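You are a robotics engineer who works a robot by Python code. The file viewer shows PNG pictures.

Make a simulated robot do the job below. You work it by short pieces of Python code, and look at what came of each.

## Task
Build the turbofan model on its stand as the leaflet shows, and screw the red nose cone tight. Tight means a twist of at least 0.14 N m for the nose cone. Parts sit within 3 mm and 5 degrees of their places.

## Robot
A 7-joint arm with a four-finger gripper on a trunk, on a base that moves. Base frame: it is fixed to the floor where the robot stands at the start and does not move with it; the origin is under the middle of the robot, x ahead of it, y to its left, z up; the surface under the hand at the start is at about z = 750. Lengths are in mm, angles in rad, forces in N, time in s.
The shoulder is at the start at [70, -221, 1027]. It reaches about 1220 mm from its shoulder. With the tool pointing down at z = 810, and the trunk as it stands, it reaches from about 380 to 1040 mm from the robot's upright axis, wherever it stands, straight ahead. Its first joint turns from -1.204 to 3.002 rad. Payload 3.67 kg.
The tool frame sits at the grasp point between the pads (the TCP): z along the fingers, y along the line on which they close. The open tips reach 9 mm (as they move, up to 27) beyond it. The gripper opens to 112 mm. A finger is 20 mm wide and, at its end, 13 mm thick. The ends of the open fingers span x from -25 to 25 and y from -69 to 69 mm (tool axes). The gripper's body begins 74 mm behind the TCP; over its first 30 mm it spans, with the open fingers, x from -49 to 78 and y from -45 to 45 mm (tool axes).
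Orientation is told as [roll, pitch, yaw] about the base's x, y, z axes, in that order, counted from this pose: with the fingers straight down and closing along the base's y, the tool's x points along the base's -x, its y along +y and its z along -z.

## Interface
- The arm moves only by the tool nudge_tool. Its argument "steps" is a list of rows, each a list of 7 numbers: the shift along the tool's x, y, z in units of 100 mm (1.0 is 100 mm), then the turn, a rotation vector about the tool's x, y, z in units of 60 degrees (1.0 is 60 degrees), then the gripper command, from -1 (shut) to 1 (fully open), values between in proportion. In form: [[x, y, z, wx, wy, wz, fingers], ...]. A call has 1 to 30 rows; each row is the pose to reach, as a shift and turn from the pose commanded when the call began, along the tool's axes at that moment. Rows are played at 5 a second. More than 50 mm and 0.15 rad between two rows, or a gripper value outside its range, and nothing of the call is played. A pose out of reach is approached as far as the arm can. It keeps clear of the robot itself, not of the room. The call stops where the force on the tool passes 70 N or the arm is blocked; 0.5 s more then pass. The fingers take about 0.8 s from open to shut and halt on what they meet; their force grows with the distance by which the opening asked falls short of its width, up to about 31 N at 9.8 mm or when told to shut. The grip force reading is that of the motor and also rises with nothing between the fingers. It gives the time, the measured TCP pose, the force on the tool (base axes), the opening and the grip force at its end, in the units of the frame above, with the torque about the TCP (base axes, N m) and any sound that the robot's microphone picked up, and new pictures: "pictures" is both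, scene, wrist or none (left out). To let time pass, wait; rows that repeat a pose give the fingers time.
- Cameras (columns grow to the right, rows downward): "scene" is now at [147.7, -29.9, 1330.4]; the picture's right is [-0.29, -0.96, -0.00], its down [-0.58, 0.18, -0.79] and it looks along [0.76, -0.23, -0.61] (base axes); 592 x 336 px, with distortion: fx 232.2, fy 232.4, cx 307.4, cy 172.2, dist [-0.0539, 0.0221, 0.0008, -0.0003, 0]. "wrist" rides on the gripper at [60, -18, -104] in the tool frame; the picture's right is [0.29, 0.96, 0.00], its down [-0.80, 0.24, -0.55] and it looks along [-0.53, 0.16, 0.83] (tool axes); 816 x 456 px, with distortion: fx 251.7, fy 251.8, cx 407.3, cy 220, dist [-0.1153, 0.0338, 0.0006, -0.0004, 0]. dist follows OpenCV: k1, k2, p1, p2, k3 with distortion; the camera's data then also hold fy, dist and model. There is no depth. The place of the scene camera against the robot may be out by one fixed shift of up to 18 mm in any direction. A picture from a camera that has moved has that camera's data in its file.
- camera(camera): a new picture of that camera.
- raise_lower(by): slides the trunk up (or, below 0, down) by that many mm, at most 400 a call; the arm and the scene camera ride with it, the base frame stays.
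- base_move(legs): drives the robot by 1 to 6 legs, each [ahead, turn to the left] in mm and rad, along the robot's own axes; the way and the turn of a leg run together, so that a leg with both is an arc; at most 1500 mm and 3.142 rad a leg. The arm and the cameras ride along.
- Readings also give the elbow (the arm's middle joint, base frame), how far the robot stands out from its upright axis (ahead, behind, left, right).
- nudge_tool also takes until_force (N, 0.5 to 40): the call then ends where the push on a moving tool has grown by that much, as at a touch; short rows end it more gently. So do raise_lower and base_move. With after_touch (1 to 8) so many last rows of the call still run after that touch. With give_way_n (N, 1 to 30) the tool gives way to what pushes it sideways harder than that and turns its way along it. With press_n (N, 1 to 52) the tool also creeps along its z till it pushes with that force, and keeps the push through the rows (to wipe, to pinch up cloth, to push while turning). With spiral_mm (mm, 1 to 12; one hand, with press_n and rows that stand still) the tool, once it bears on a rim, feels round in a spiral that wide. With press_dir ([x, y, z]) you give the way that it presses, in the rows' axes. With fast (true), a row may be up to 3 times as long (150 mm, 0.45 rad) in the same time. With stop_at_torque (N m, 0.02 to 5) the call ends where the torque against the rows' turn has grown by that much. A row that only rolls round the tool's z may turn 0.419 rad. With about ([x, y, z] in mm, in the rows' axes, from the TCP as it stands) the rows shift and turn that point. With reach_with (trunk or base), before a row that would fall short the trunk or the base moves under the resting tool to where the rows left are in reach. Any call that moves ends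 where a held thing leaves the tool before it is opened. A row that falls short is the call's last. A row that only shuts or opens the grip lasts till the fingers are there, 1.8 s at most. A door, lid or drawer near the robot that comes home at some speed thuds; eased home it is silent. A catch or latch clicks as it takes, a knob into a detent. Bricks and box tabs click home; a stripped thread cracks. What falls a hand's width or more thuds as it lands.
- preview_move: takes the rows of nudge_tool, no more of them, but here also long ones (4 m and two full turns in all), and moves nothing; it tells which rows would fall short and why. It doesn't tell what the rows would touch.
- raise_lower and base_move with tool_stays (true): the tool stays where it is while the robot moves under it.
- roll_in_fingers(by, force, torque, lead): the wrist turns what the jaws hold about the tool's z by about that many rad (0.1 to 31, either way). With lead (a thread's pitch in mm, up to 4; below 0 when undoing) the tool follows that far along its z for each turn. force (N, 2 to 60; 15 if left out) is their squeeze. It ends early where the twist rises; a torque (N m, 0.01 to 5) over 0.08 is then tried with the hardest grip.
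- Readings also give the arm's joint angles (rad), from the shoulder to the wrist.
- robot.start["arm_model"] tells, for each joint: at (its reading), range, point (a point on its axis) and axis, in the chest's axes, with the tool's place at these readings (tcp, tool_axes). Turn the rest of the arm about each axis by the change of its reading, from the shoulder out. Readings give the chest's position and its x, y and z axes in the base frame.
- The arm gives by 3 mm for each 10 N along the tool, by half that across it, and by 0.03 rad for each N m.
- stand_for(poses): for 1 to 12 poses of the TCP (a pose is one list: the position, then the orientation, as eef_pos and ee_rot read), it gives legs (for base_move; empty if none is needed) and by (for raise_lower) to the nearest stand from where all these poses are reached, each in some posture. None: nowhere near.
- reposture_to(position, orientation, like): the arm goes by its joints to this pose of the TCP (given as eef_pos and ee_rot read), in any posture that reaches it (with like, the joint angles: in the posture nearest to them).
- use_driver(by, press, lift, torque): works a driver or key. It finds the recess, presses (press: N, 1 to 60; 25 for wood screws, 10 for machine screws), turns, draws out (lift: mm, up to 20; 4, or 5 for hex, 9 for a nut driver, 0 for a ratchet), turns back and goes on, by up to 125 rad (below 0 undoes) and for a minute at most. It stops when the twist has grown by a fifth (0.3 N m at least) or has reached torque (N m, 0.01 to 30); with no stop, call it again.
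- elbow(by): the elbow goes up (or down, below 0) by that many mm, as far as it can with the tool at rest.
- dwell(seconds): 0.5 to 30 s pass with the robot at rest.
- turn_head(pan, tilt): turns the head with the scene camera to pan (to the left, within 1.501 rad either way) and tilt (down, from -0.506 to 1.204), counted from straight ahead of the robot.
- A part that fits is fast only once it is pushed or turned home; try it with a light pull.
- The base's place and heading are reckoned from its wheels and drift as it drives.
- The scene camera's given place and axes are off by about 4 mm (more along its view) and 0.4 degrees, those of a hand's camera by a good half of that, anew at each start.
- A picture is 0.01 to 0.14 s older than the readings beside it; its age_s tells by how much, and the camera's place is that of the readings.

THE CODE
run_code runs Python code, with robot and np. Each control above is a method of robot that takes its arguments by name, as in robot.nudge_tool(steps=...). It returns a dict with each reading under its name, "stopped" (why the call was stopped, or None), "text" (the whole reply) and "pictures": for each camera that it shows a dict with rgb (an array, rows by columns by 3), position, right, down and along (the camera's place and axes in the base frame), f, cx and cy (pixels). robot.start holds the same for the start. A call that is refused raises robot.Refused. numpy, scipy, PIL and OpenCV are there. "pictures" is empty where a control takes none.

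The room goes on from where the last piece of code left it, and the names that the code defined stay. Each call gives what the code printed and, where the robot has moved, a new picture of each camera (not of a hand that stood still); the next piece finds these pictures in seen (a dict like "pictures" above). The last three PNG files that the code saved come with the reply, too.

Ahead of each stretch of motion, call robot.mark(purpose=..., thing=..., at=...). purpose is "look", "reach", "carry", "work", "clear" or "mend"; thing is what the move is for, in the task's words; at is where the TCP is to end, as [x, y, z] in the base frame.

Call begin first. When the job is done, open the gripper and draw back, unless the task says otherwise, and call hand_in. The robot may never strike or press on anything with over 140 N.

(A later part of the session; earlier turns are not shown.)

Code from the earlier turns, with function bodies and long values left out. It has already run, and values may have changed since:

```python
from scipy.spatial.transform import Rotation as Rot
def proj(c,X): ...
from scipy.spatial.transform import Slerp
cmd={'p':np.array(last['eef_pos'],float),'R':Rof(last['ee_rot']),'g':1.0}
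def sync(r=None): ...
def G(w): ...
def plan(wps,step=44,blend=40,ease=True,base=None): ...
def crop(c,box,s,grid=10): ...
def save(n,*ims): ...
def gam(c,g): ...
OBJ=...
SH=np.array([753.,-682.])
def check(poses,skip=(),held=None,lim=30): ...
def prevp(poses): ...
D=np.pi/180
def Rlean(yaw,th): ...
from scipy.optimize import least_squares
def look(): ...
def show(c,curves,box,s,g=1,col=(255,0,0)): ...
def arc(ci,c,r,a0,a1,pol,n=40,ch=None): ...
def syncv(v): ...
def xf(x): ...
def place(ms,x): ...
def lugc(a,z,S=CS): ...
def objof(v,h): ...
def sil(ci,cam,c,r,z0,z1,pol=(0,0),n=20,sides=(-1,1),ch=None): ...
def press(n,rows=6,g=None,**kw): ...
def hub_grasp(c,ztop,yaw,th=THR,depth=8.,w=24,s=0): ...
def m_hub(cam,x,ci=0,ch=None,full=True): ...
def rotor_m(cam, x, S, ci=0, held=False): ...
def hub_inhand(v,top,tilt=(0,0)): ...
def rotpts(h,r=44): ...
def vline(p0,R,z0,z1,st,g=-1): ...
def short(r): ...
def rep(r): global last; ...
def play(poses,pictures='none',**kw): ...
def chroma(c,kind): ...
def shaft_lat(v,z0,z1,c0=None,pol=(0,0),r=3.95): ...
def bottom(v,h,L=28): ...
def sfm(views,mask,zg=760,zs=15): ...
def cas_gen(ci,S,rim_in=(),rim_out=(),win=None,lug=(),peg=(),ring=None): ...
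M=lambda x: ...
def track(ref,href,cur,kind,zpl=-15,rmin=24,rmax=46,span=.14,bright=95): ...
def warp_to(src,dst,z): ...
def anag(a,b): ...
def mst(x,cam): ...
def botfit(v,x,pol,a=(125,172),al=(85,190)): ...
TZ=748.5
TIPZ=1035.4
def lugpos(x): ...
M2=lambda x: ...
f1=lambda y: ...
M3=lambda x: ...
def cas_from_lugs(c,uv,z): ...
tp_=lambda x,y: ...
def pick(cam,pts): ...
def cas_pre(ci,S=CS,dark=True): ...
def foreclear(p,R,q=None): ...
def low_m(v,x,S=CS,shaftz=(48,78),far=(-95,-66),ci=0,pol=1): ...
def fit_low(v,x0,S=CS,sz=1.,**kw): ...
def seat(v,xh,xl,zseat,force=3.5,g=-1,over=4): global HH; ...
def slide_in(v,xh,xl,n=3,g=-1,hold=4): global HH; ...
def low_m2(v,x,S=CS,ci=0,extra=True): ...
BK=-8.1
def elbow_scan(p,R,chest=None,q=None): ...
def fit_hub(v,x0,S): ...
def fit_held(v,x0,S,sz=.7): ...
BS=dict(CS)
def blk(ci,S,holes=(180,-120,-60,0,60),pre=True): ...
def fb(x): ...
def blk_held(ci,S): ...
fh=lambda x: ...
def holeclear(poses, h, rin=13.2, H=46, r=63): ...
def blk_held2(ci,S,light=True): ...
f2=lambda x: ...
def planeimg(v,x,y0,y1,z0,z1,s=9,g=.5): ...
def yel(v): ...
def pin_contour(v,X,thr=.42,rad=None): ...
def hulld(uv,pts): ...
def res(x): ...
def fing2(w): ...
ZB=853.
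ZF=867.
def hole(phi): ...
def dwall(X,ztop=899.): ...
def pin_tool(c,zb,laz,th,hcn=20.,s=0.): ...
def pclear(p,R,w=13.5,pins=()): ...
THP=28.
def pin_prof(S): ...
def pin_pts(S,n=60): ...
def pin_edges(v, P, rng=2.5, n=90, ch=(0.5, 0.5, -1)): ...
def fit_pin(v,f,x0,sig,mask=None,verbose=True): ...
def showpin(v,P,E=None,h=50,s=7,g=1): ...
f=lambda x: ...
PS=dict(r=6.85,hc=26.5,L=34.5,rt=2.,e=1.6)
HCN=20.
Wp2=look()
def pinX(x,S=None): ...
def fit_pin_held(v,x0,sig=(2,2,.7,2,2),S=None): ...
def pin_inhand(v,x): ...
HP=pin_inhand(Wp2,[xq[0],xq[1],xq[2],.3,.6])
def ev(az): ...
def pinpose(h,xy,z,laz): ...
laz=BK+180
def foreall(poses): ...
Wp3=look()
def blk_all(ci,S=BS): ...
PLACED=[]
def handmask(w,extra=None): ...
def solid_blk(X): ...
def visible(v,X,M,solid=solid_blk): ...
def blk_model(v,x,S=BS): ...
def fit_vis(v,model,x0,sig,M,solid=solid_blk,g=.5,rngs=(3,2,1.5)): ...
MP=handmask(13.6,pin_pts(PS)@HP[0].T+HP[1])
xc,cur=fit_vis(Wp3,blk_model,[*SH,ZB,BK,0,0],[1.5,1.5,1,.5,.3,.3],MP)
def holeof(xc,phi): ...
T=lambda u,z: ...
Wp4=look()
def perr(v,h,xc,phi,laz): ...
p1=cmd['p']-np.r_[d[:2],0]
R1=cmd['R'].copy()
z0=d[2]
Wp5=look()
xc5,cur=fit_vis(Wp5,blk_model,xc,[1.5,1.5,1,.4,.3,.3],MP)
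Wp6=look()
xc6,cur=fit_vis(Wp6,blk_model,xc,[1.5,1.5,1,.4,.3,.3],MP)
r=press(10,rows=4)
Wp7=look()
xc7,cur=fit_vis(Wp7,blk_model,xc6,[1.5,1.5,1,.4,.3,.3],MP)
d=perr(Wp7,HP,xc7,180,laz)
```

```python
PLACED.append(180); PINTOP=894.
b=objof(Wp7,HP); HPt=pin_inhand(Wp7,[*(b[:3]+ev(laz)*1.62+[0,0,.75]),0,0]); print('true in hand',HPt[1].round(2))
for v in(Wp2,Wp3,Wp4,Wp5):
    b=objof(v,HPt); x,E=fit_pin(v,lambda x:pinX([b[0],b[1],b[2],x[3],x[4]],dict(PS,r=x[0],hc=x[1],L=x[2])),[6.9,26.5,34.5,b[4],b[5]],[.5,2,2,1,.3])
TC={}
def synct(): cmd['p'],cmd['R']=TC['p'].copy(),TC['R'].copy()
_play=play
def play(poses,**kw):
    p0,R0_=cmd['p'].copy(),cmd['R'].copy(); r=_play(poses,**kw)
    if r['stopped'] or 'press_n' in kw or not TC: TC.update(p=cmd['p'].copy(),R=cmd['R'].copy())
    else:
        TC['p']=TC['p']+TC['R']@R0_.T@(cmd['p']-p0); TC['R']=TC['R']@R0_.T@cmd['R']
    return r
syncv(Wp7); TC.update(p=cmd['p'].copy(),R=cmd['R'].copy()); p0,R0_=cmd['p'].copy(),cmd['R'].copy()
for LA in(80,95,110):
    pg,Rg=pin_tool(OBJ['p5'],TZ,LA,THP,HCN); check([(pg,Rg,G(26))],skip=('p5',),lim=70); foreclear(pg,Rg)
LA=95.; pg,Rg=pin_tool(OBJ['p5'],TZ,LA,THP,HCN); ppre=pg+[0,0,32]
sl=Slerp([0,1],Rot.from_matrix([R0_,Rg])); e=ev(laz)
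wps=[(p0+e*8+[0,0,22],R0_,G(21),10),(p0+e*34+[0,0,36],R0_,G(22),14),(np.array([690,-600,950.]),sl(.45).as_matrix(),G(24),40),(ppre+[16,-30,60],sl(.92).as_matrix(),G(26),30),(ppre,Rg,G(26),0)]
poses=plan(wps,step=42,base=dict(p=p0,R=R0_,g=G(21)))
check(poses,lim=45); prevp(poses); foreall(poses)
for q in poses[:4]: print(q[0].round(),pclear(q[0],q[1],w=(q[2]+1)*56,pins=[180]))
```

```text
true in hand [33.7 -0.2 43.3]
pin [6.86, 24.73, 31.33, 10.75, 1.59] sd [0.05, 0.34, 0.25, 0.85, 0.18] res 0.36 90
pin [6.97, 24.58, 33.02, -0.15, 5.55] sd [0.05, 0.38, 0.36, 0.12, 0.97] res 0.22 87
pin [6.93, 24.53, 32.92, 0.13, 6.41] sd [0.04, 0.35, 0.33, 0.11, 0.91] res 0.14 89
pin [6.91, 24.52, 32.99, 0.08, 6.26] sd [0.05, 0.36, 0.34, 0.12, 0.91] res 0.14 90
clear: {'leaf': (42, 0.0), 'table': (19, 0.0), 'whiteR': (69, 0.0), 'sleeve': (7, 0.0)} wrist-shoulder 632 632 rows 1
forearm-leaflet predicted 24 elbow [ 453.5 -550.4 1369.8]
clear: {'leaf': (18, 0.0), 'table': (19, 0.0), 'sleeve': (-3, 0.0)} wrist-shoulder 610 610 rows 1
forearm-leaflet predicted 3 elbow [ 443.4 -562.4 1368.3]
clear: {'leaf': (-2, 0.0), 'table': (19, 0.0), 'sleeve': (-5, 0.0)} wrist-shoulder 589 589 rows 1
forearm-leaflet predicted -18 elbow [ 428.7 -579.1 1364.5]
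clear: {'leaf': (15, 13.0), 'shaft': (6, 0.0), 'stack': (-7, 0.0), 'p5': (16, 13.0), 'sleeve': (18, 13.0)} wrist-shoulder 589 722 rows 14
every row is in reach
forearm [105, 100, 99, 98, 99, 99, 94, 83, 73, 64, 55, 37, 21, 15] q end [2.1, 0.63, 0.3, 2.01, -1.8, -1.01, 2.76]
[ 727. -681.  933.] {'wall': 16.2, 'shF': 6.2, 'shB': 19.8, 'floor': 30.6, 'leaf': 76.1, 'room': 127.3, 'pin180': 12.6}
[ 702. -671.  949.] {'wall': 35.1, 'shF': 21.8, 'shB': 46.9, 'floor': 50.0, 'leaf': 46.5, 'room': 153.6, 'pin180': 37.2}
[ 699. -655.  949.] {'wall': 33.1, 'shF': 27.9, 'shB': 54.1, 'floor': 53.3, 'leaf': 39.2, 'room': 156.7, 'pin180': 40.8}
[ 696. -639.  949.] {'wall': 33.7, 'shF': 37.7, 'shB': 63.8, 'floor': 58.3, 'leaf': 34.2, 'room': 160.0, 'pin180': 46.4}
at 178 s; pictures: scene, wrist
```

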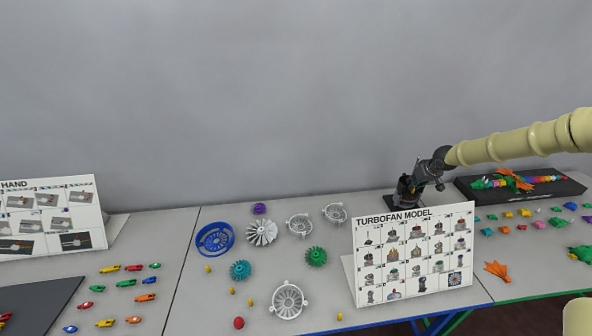

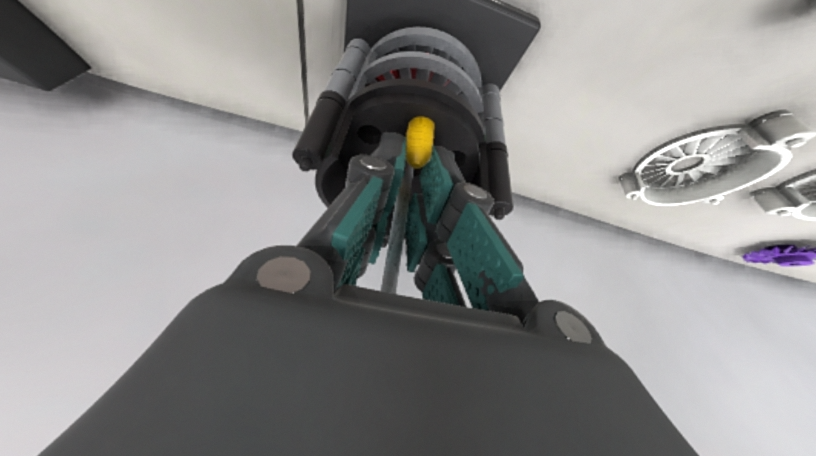

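```python
for LA in(82,60,20,-20,-60):
    pg,Rg=pin_tool(OBJ['p5'],TZ,LA,THP,HCN); print(LA,end=' '); check([(pg,Rg,G(24))],skip=('p5',),lim=70)
    if LA>50: via=[]
    else: via=[(np.array([680,-560,960.]),Rlean(50*D,THP*D),1),(np.array([660,-480,930.]),Rlean(120*D,THP*D),1)]
    ps=plan(via+[(pg+[0,0,30],Rg,1),(pg,Rg,1)]); foreall(ps); prevp(ps)
pg,Rg=pin_tool(OBJ['p5'],TZ,82,THP,HCN); elbow_scan(pg,Rg)
```

```text
82 clear: {'leaf': (39, 0.0), 'table': (19, 0.0), 'sleeve': (7, 0.0)} wrist-shoulder 629 629 rows 1
forearm [92, 82, 71, 62, 55, 48, 43, 39, 36, 35, 33, 33, 27, 22] q end [1.98, 0.69, 0.42, 1.93, -1.73, -1.12, 2.87]
every row is in reach
60 clear: {'table': (19, 0.0), 'sleeve': (16, 0.0)} wrist-shoulder 662 662 rows 1
forearm [93, 86, 78, 71, 66, 62, 59, 57, 56, 56, 57, 58, 59, 60, 61, 61, 57] q end [2.05, 0.46, 0.19, 1.85, -1.3, -0.9, 3.0]
every row is in reach
20 clear: {'table': (19, 0.0), 'whiteR': (64, 0.0), 'sleeve': (8, 0.0)} wrist-shoulder 709 709 rows 1
forearm [94, 92, 92, 93, 96, 99, 104, 108, 111, 112, 114, 116, 119, 122, 125, 128, 131, 132, 131, 128, 126, 123, 119, 115, 110, 104, 97, 89, 77, 70] q end [1.87, 0.81, 0.6, 1.72, -1.24, -1.27, -2.84]
every row is in reach
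-20 clear: {'table': (19, 0.0), 'whiteR': (64, 0.0), 'sleeve': (20, 0.0)} wrist-shoulder 725 725 rows 1
forearm [94, 92, 92, 93, 96, 100, 104, 109, 111, 113, 115, 117, 120, 123, 126, 129, 131, 126, 117, 107, 97, 87, 73, 65] q end [1.86, 0.9, 0.61, 1.67, -0.98, -1.17, -2.41]
every row is in reach
-60 clear: {'table': (19, 0.0), 'sleeve': (24, 0.0)} wrist-shoulder 705 705 rows 1
forearm [94, 92, 92, 93, 96, 99, 104, 108, 111, 112, 114, 117, 119, 122, 125, 128, 131, 115, 90, 65, 45, 37] q end [1.91, 1.02, 0.57, 1.73, -0.85, -0.92, -1.92]
every row is in reach
  elbow [ 446.4 -562.1 1359.6] clear 20 q [1.94, 0.75, 0.49, 1.93, -1.77, -1.18, 2.86]
  elbow [ 466.7 -524.1 1393. ] clear 24 q [2.0, 0.65, 0.37, 1.93, -1.71, -1.06, 2.88]
  elbow [ 486.4 -478.8 1422.2] clear 26 q [2.05, 0.54, 0.25, 1.93, -1.64, -0.94, 2.9]
  elbow [ 504.3 -427.6 1445.1] clear 28 q [2.07, 0.42, 0.15, 1.93, -1.56, -0.81, 2.9]
  elbow [ 519.4 -372.8 1460.4] clear 29 q [2.09, 0.3, 0.05, 1.93, -1.47, -0.68, 2.89]
  elbow [ 531.  -318.  1467.5] clear 30 q [2.09, 0.19, -0.04, 1.93, -1.37, -0.56, 2.86]
  elbow [ 538.8 -267.5 1467.5] clear 30 q [2.08, 0.08, -0.12, 1.93, -1.25, -0.45, 2.8]
  elbow [ 531.  -317.9 1467.5] clear 30 q [2.09, 0.19, -0.04, 1.93, -1.37, -0.56, 2.86]
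at 178 s; pictures: scene, wrist
```

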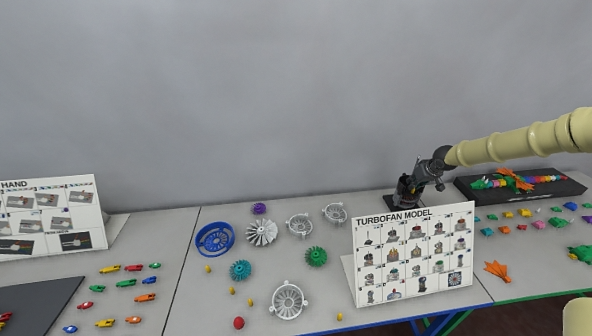

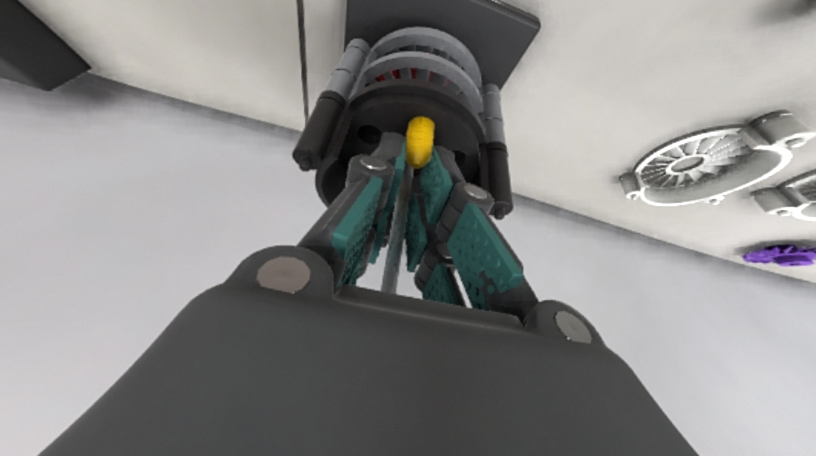

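```python
LA=70.; pg,Rg=pin_tool(OBJ['p5'],TZ,LA,THP,HCN); ppre=pg+[0,0,34]
sl=Slerp([0,1],Rot.from_matrix([R0_,Rg])); e=ev(laz)
wps=[(p0+e*8+[0,0,22],R0_,G(21),10),(p0+e*32+[0,0,36],R0_,G(22),14),(np.array([695,-590,950.]),sl(.5).as_matrix(),G(24),40),(ppre+[18,-30,66],sl(.95).as_matrix(),G(24),30),(ppre,Rg,G(24),0)]
poses=plan(wps,step=42,base=dict(p=p0,R=R0_,g=G(21)))
poses=[(p0+[0,0,2.5],R0_,G(21)),(p0+e*2+[0,0,10],R0_,G(21))]+poses
check(poses,lim=45); prevp(poses); foreall(poses); check([(pg,Rg,G(22))],lim=45)
```

```text
clear: {'leaf': (39, 6.0), 'shaft': (5, 0.3), 'stack': (-25, 0.0), 'p5': (18, 19.0), 'sleeve': (19, 19.0)} wrist-shoulder 627 733 rows 20
every row is in reach
forearm [97, 101, 104, 102, 101, 102, 103, 105, 108, 112, 113, 110, 105, 101, 98, 95, 92, 75, 60, 53] q end [2.1, 0.55, 0.26, 1.92, -1.47, -1.0, 2.94]
clear: {'table': (19, 0.0), 'p5': (4, 0.0), 'sleeve': (14, 0.0)} wrist-shoulder 647 647 rows 1
at 178 s; pictures: scene, wrist
```

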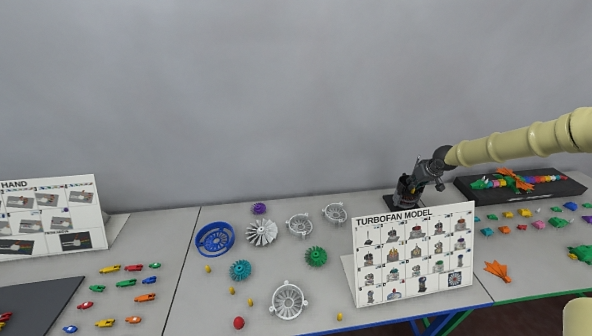

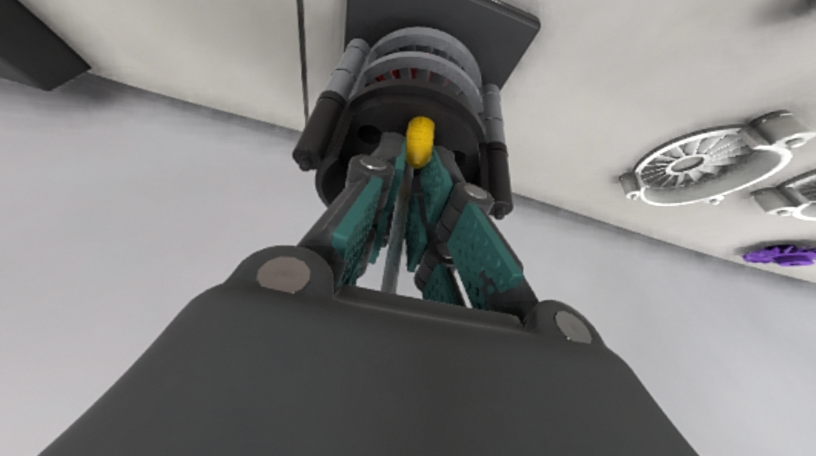

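```python
robot.mark(purpose='clear',thing='yellow pin',at=[float(v) for v in poses[3][0]])
r=play([(p0,R0_,G(21))]); sync(r); TC.update(p=cmd['p'].copy(),R=cmd['R'].copy())
robot.mark(purpose='reach',thing='yellow pin',at=[float(v) for v in pg])
r=play(poses[1:])
Wq=look()
def fit_pin_table(v,xy):
    f=lambda x:pin_pts(PS)+[x[0],x[1],TZ]
    c=pin_contour(v,np.array([*xy[:2],TZ+17])); x=least_squares(lambda x:hulld(proj(v,f(x)),c),xy[:2],loss='soft_l1').x
    x,E=fit_pin(v,f,x,[3,3]); return x,showpin(v,f(x),E,45,7)
xp,im=fit_pin_table(Wq,OBJ['p5']); save('a.png',im)
```

```text
t 180.1 pos [738.4, -684.6, 912.0] F [-0.3, 0.4, 0.0] mF [-0.01, 0.13, 0.03] T [-0.05, -0.01, 0.0] w 20.2 gf 0.1 q7 0.461 elbz 1414.2 
t 184.4 pos [621.9, -412.2, 830.5] F [-0.3, -0.2, 0.1] mF None T [0.03, -0.02, 0.02] w 22.4 gf 0.0 q7 2.96 elbz 1432.1 
pin [624.71, -403.61] sd [0.03, 0.04] res 0.12 90
at 184 s; pictures: scene, wrist, a.png
```

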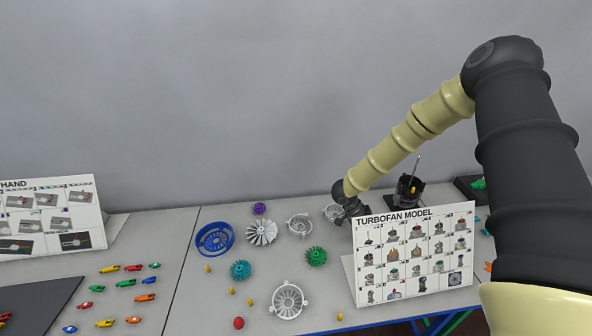

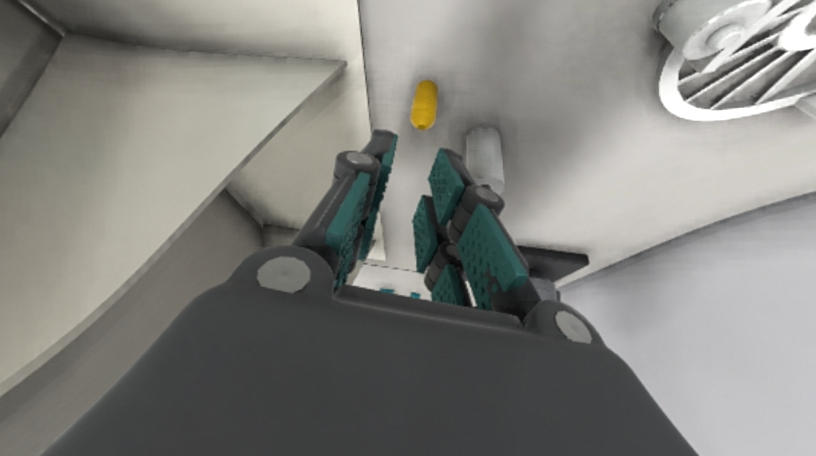

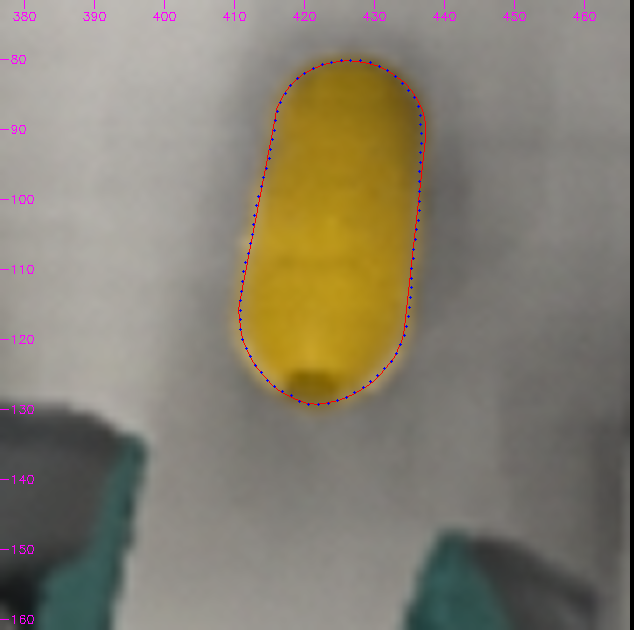

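```python
syncv(Wq); pg,Rg=pin_tool(xp[:2],TZ,LA,THP,HCN+.5,s=-.5); print(pg-cmd['p'])
r=play([(pg+[0,0,16],Rg,G(23)),(pg+[0,0,4],Rg,G(23)),(pg,Rg,G(23))])
Wq2=look(); xp2,im=fit_pin_table(Wq2,xp); save('a.png',im)
def graspoff(v,xy,laz):
    c=v['tp']+v['tR']@[25,0,26.]; d=c-np.r_[xy[:2],TZ]; e=ev(laz); print('corner-pin: u %.2f lat %.2f height %.2f'%(d@e,d@np.array([-e[1],e[0],0]),d[2])); return d
d=graspoff(Wq2,xp2,LA)
```

```text
[ -0.5  -1.7 -27.3]
t 185.3 pos [621.8, -413.3, 803.9] F [0.3, 0.2, 0.1] mF None T [-0.02, 0.02, -0.01] w 22.4 gf 0.1 q7 2.981 elbz 1415.2 
pin [625.22, -403.17] sd [0.03, 0.05] res 0.13 90
corner-pin: u -0.34 lat 0.50 height 20.86
at 185 s; pictures: scene, wrist, a.png
```

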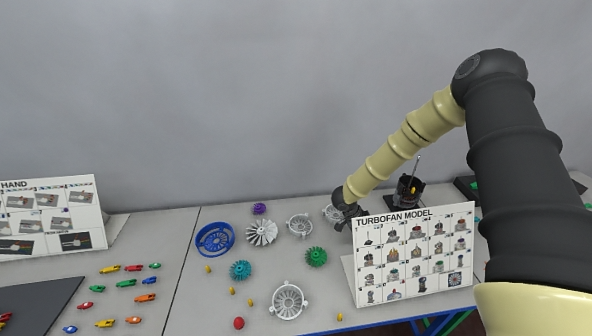

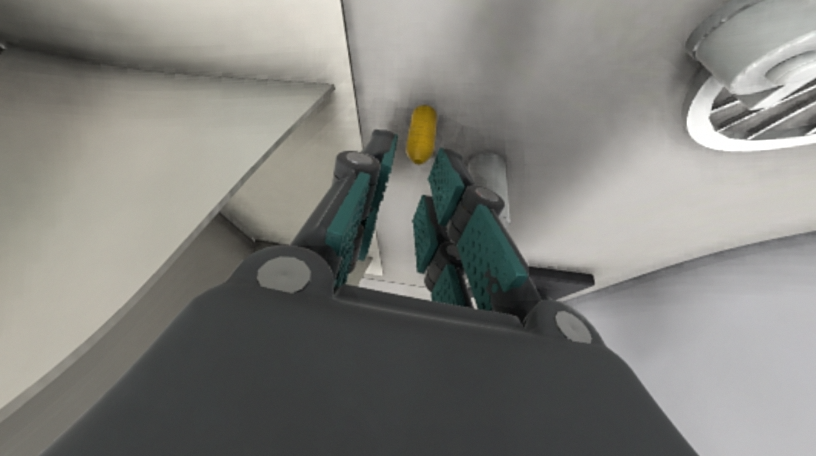

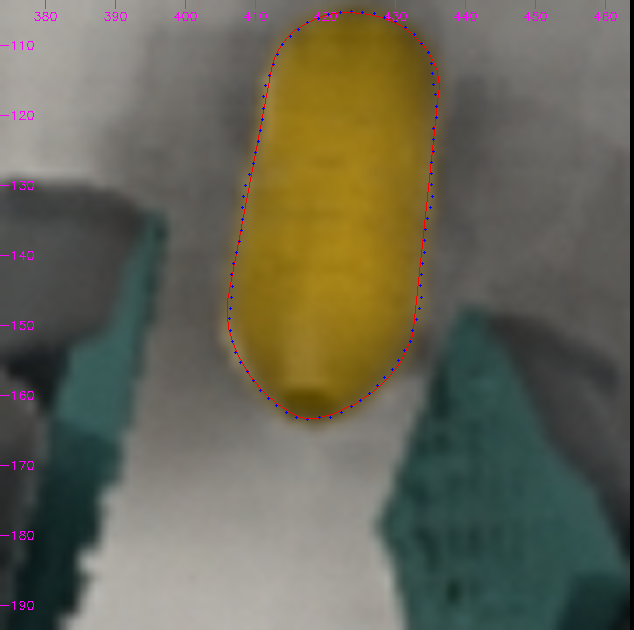

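```python
r=play([(cmd['p'],cmd['R'],-1)]); OBJ.pop('p5')
Wq3=look()
pb=Wq2['tR'].T@(np.r_[xp2,TZ]-Wq2['tp']); pb[1]=-0.2; print('in hand before',pb.round(2))
b=Wq3['tp']+Wq3['tR']@pb
xq,E=fit_pin_held(Wq3,[*b,0,0],sig=(1,1,.3,1,1)); HP=pin_inhand(Wq3,xq); print(HP[1].round(2))
save('a.png',showpin(Wq3,pinX(xq),E,45,7),showpin(Wq3,pinX([*b,0,0]),None,45,7))
```

```text
t 185.9 pos [622.0, -413.7, 803.5] F [-0.4, -0.2, 0.3] mF [0.26, 0.46, -0.01] T [-0.03, 0.05, 0.0] w 13.2 gf 30.6 q7 2.979 elbz 1415.2 
in hand before [35.1 -0.2 44.3]
pin [624.82, -403.13, 748.44, 0.41, 0.62] sd [0.06, 0.24, 0.36, 0.43, 0.18] res 0.14 90
[35.1 -0.2 43.9]
at 186 s; pictures: scene, wrist, a.png
```

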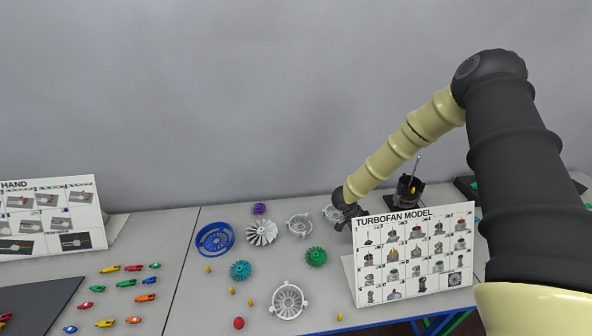

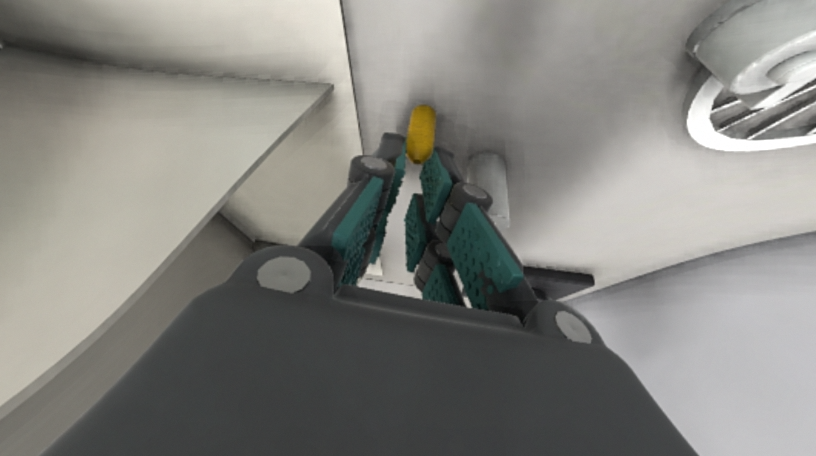

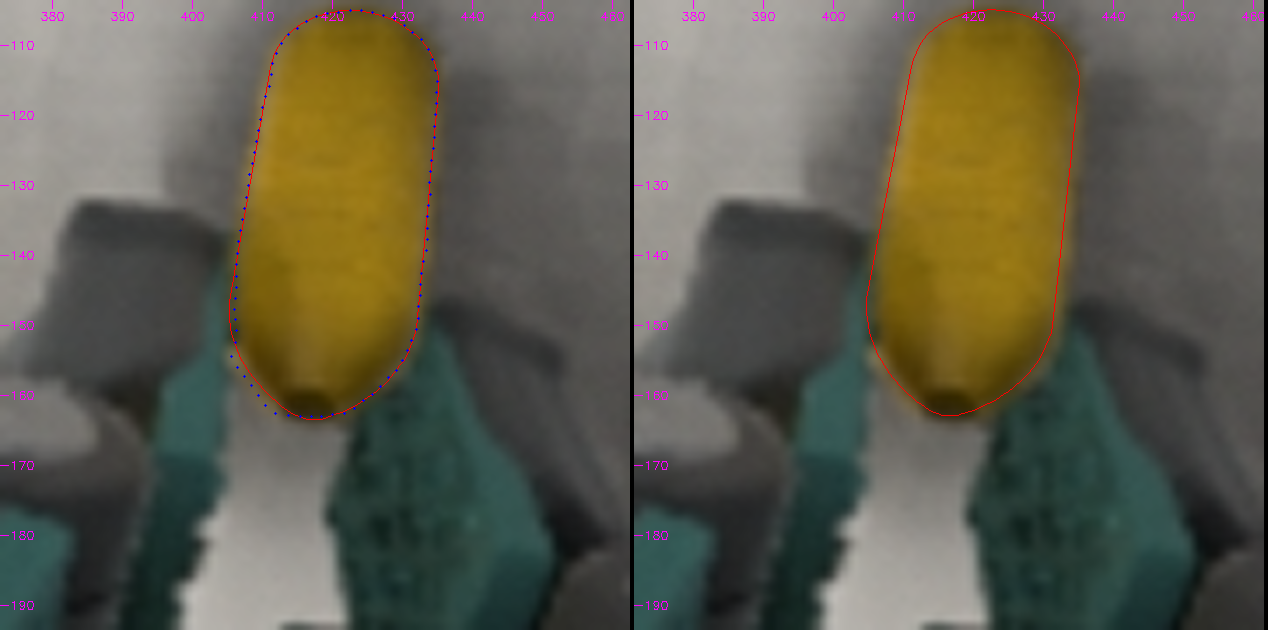

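```python
HP=(pin_inhand(Wq3,[*xq[:3],0.2,0.3])[0],np.array([35.5,-0.2,43.5]))
synct(); print(cmd['p']-Wq3['tp']); syncv(Wq3); p0,R0_=cmd['p'].copy(),cmd['R'].copy()
phi=120; laz=BK+phi; e=ev(laz)
pA,RA=pinpose(HP,hole(phi)+25*e[:2],914,laz)
pm,Rm=pinpose(HP,(660,-470),890,85); pn,Rn=pinpose(HP,hole(phi)+70*e[:2],922,laz)
wps=[(p0+[0,0,60],R0_,-1,30),(pm,Rm,-1,50),(pn,Rn,-1,30),(pA,RA,-1,0)]
poses=plan(wps,step=42); hp=pin_pts(PS,12)@HP[0].T+HP[1]
check(poses,held=hp,lim=60); prevp(poses); foreall(poses)
print(pclear(pA,RA,13.4,pins=[180]),pclear(*pinpose(HP,hole(phi),ZF-8,laz),13.4,pins=[180]))
```

```text
[ 2.  -0.5  6.3]
clear: {'leaf': (49, 1.0), 'table': (23, 0.0), 'shaft': (7, 9.0), 'stack': (10, 9.0), 'sleeve': (28, 0.0)} wrist-shoulder 622 716 rows 10
every row is in reach
forearm [47, 63, 83, 105, 125, 139, 152, 165, 171, 174] q end [2.38, 0.85, 0.13, 1.7, -1.66, -0.87, 1.88]
{'wall': 30.0, 'shF': 8.6, 'shB': 39.5, 'floor': 67.1, 'leaf': 125.6, 'room': 110.5, 'pin180': 57.0} {'wall': 1.1, 'shF': 2.4, 'shB': 7.8, 'floor': 11.8, 'leaf': 138.9, 'room': 97.9, 'pin180': 2.1}
at 186 s; pictures: scene, wrist
```

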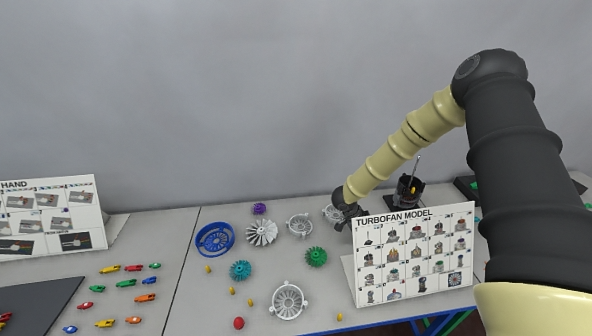

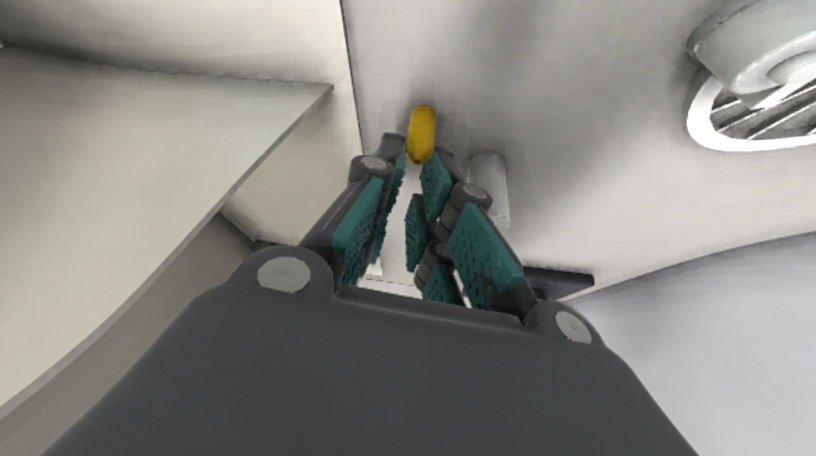

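```python
TC.update(p=cmd['p'].copy(),R=cmd['R'].copy())
robot.mark(purpose='carry',thing='yellow pin',at=[float(v) for v in pinpose(HP,hole(phi),ZF-8,laz)[0]])
r=play(poses)
Wq4=look(); MP=handmask(13.4,pin_pts(PS)@HP[0].T+HP[1])
def blk_model(v,x,S=BS):
    H=S['H']; R,t=xf(x)
    o=[arc(0,(0,0,H),S['ro'],-100,100,0,70),arc(0,(0,0,H),S['ri'],-122,122,0,70),arc(0,(0,0,S['zf']),S['r1'],0,360,0,24)]
    for a in range(-120,181,60):
        if a not in PLACED: o.append(arc(0,(S['RH']*np.cos(a*D),S['RH']*np.sin(a*D),S['zf']),S['rh'],0,360,1,36))
    for l in(0,110,-110): o.append(arc(0,lugc(l,H,S),7.9,l-110,l+110,0,20))
    o=place(o,x)
    for l in(110,-110): o+=sil(0,v,(R@lugc(l,20,S)+t)[:2],7.95,x[2]+8,x[2]+42,(1,1),14)
    o+=sil(0,v,x[:2],3.95,872,960,(0,0),30)
    return o
SG=[1.5,1.5,1,.4,.25,.25]
xc,cur=fit_vis(Wq4,blk_model,[*SH,ZB,BK,0,0],SG,MP); d=perr(Wq4,HP,xc,phi,laz)
save('a.png',show(Wq4,cur,(290,20,540,250),5,.5))
```

```text
t 188.4 pos [742.3, -645.5, 966.6] F [-0.4, 0.2, 0.2] mF None T [-0.02, 0.01, 0.01] w 13.2 gf 30.9 q7 1.874 elbz 1475.4 
fit [758.88, -686.78, 853.22, -9.2, -0.53, -1.41] sd [0.19, 0.46, 0.53, 0.13, 0.22, 0.27] res 0.33 n 114
pin-hole: u 24.27 lat 0.08 z 45.56 tilt [-0.   0.1]
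at 188 s; pictures: scene, wrist, a.png
```

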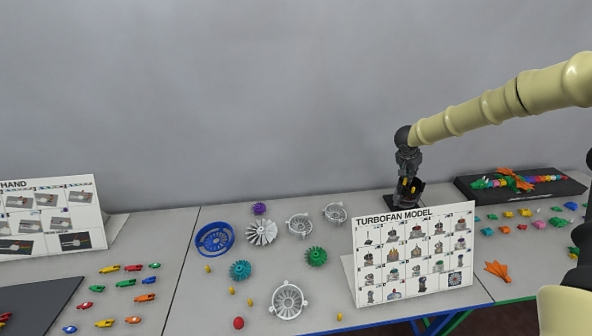

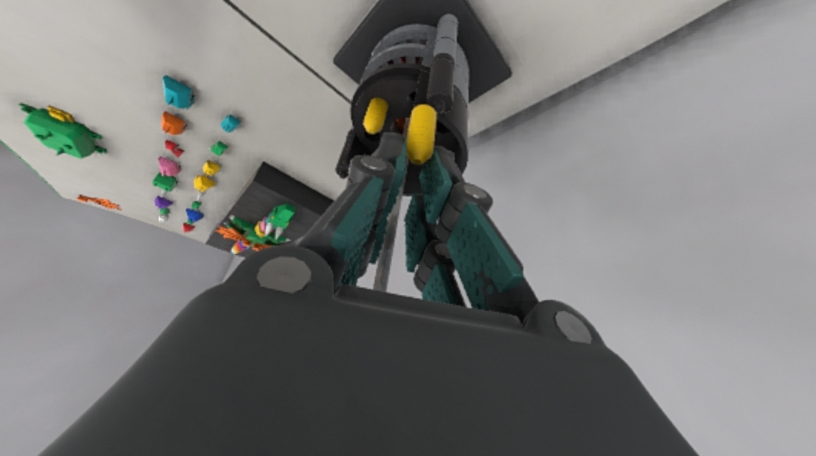

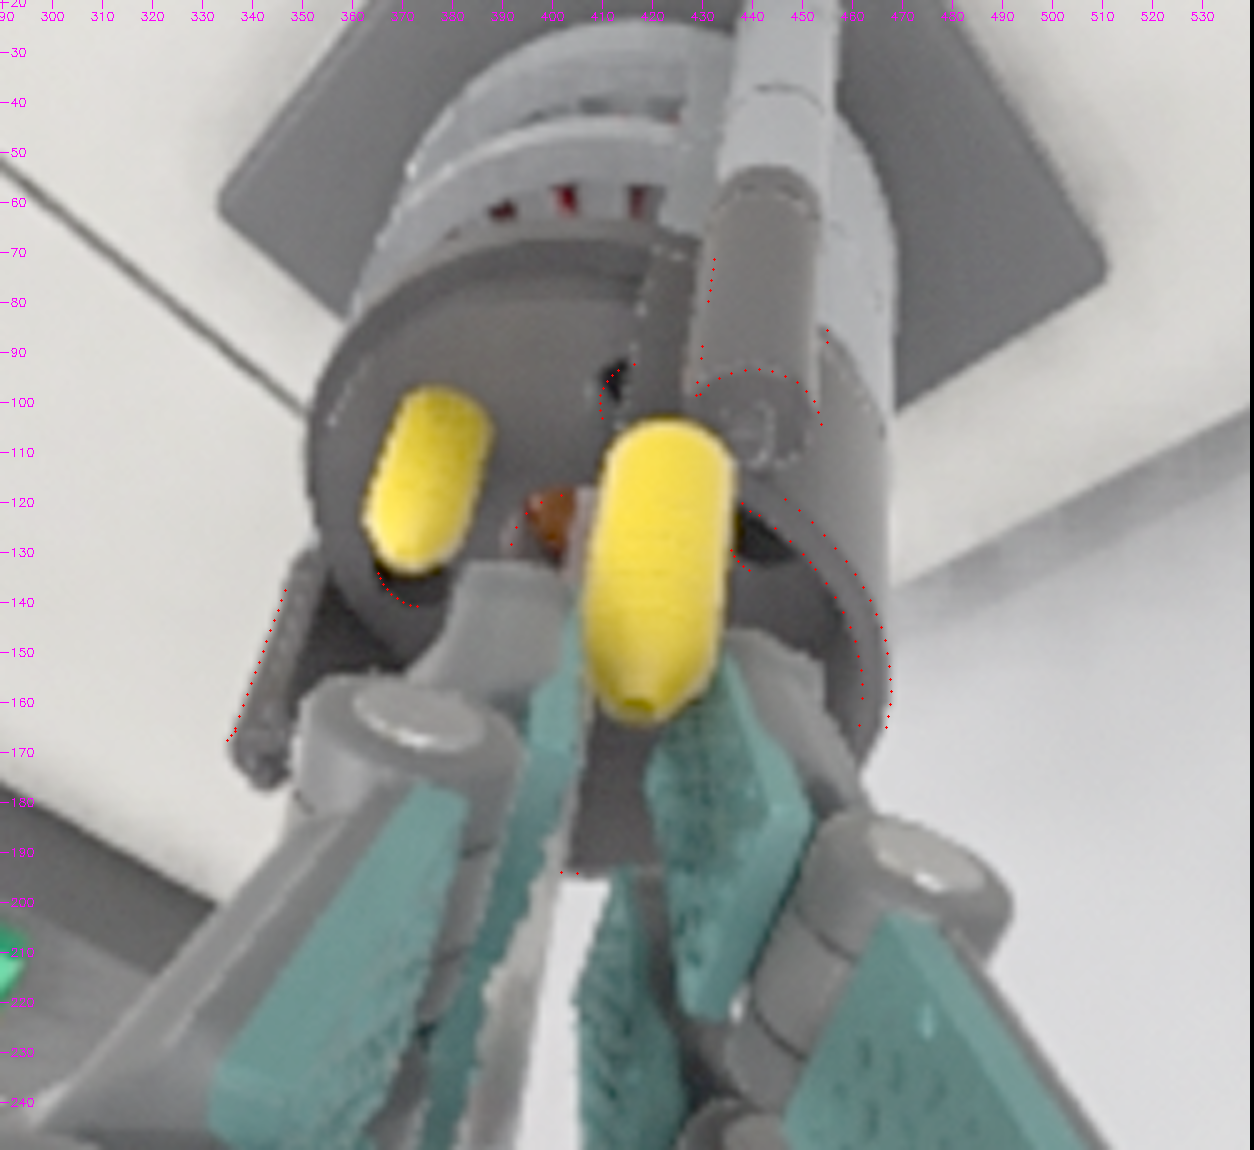

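```python
def blk_model(v,x,S=BS):
    H=S['H']; R,t=xf(x); az=(np.arctan2(*(v['position'][:2]-x[:2])[::-1])/D-x[3])%360
    o=[arc(0,(0,0,H),S['ro'],-100,100,0,70),arc(0,(0,0,H),S['ri'],-122,122,0,70),arc(0,(0,0,S['zf']),S['r1'],0,360,0,24)]
    for a in range(-120,181,60):
        if a not in PLACED: o.append(arc(0,(S['RH']*np.cos(a*D),S['RH']*np.sin(a*D),S['zf']),S['rh'],0,360,1,36))
    for l in(0,110,-110): o.append(arc(0,lugc(l,H,S),7.9,l-100,l+100,0,16))
    o=place(o,x)
    for l in(110,-110):
        c=(R@lugc(l,20,S)+t)[:2]; rel=(l-az+180)%360-180
        if abs(rel)>25: o+=sil(0,v,c,7.95,x[2]+8,x[2]+42,(1,1),14,sides=((1,) if rel<0 else (-1,)) if False else (-1,1))
    # wall silhouettes, or the floor disc's where the window is
    for m in sil(0,v,x[:2],49.9,x[2]+2,x[2]+44,(1,1),20):
        ph=(np.arctan2(*(m[1][0,:2]-x[:2])[::-1])/D-x[3]+180)%360-180
        if abs(ph)<95: o.append(m)
        elif abs(ph)>128: o+=place([arc(0,(0,0,7),49.9,ph-12,ph+12,1,12)],x)
    o+=sil(0,v,x[:2],3.95,872,990,(0,0),40)
    for a in PLACED:
        c=(R@np.array([31.05*np.cos(a*D),31.05*np.sin(a*D),0])+t)[:2]; o+=[(0,m[1],m[2],-1,(.5,.5,-1)) for m in sil(0,v,c,6.95,x[2]+17,x[2]+31,(0,0),10)]
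    return o
def solid_blk(X):
    d=X[...,:2]-SH; r=np.hypot(d[...,0],d[...,1]); ph=(np.arctan2(d[...,1],d[...,0])/D-BK+180)%360-180; z=X[...,2]
    o=((r>46.2)&(r<49.3)&(abs(ph)<127)&(z<898.6)&(z>793))|((r<49.3)&(r>13.7)&(z<866.5)&(z>853.5))|((r<3.4)&(z<TIPZ))
    for l in(0,110,-110):
        c=SH+55.7*ev(BK+l)[:2]; o|=(np.hypot(X[...,0]-c[0],X[...,1]-c[1])<7.2)&(z<898.6)&(z>793)
    for a in PLACED:
        c=hole(a); o|=(np.hypot(X[...,0]-c[0],X[...,1]-c[1])<6.3)&(z<PINTOP-2)&(z>860)
    return o
SG=[.5,.5,.35,.06,.04,.04]
def fitblk(v,x0=None): return fit_vis(v,blk_model,[*SH,ZB,BK,0,0] if x0 is None else x0,SG,MP,solid=solid_blk)
xc,cur=fitblk(Wq4); d=perr(Wq4,HP,xc,phi,laz)
save('a.png',show(Wq4,cur,(290,20,540,290),4,.5))
```

```text
fit [757.51, -685.81, 853.17, -8.17, 0.33, 0.0] sd [0.08, 0.21, 0.22, 0.09, 0.15, 0.04] res 0.24 n 166
pin-hole: u 23.17 lat -1.16 z 44.91 tilt [-0.   0.1]
at 188 s; pictures: a.png
```

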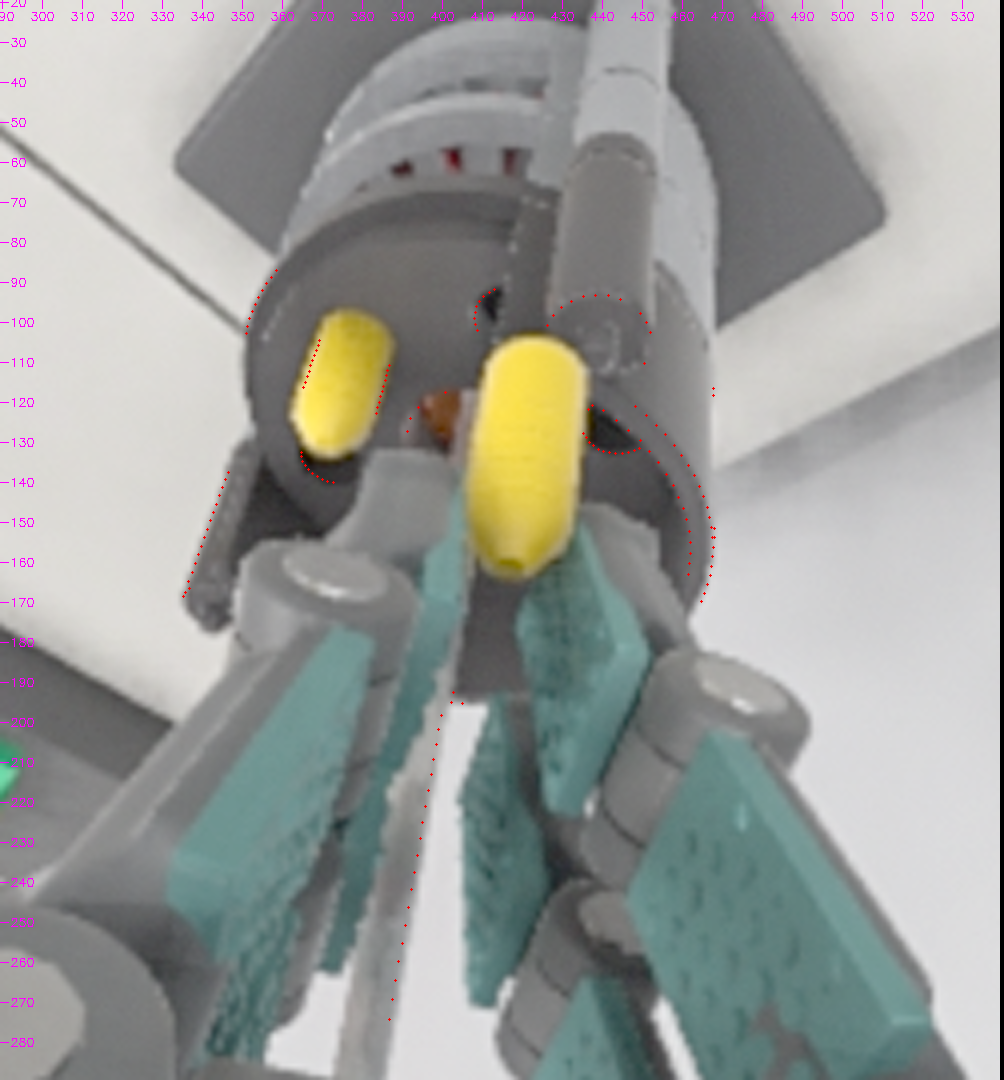

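```python
syncv(Wq4); hc_=holeof(xc,phi)
T=lambda u,z:(*pinpose(HP,hc_+e*u,hc_[2]+z,laz),-1)
r=play([T(18,44),T(7,42),T(0,35),T(0,20),T(0,8),T(0,3.5)])
Wq5=look(); xc5,cur=fitblk(Wq5); d=perr(Wq5,HP,xc5,phi,laz)
save('a.png',show(Wq5,cur,(290,0,540,290),4,.5))
```

```text
t 189.9 pos [751.9, -667.1, 928.0] F [-0.2, -0.2, -0.4] mF None T [0.01, -0.03, -0.03] w 13.2 gf 30.2 q7 1.869 elbz 1448.0 
fit [758.21, -685.63, 852.11, -8.09, -0.01, 0.02] sd [0.06, 0.09, 0.18, 0.05, 0.04, 0.05] res 0.2 n 125
pin-hole: u 0.06 lat -0.54 z 6.86 tilt [-0.   0.1]
at 190 s; pictures: scene, wrist, a.png
```

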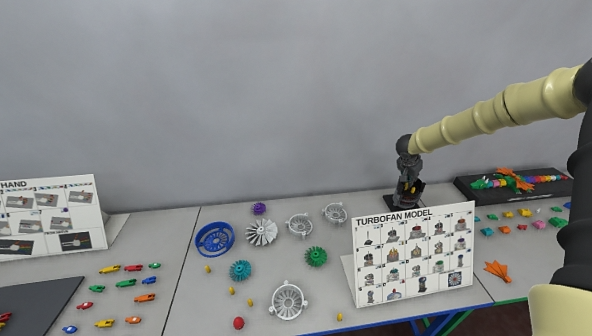

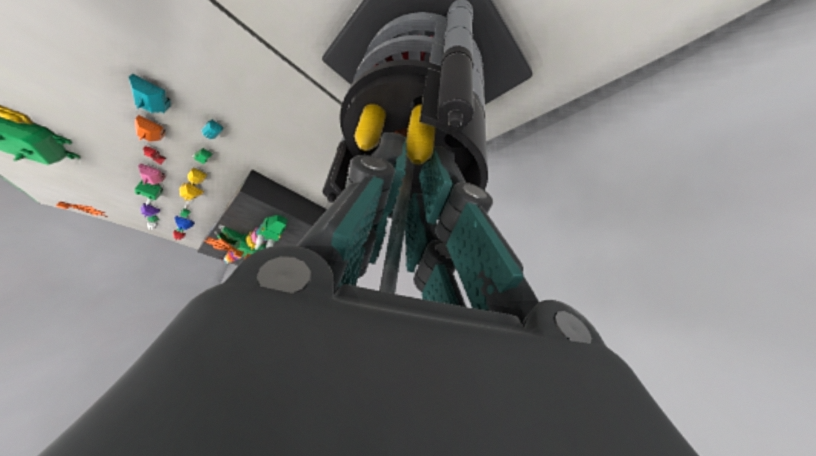

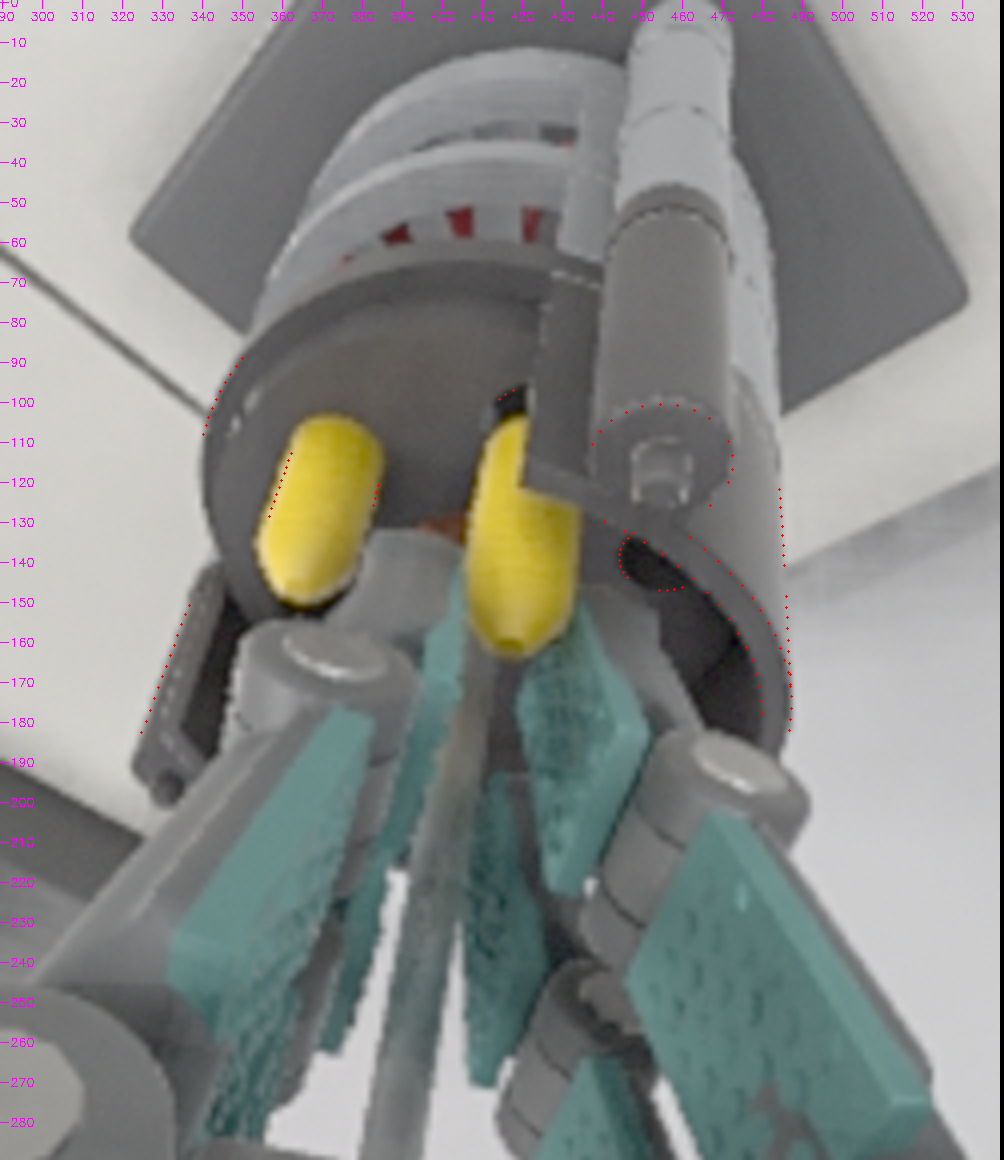

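```python
syncv(Wq5); p1=cmd['p']-np.r_[d[:2],0]+[0,0,-3]; R1=cmd['R'].copy(); z0=d[2]-3
r=play([(p1,R1,-1)]+vline(p1,R1,z0,-9,2),until_force=2.5)
Wq6=look(); xc6,cur=fitblk(Wq6); d=perr(Wq6,HP,xc6,phi,laz)
save('a.png',show(Wq6,cur,(330,60,500,200),6,.5))
```

```text
t 191.5 pos [749.3, -666.1, 922.4] F [-0.5, -0.7, -0.1] mF None T [0.01, -0.01, 0.01] w 13.2 gf 31.1 q7 1.881 elbz 1444.9 STOP stopped in row 5: the force on the tool changed by as much as was asked; the commanded pose now lies on the ro
fit [757.48, -685.7, 853.02, -8.14, 0.0, 0.37] sd [0.08, 0.11, 0.18, 0.07, 0.04, 0.15] res 0.3 n 95
pin-hole: u 1.25 lat -0.18 z 0.24 tilt [-0.   0.1]
at 191 s; pictures: scene, wrist, a.png
```

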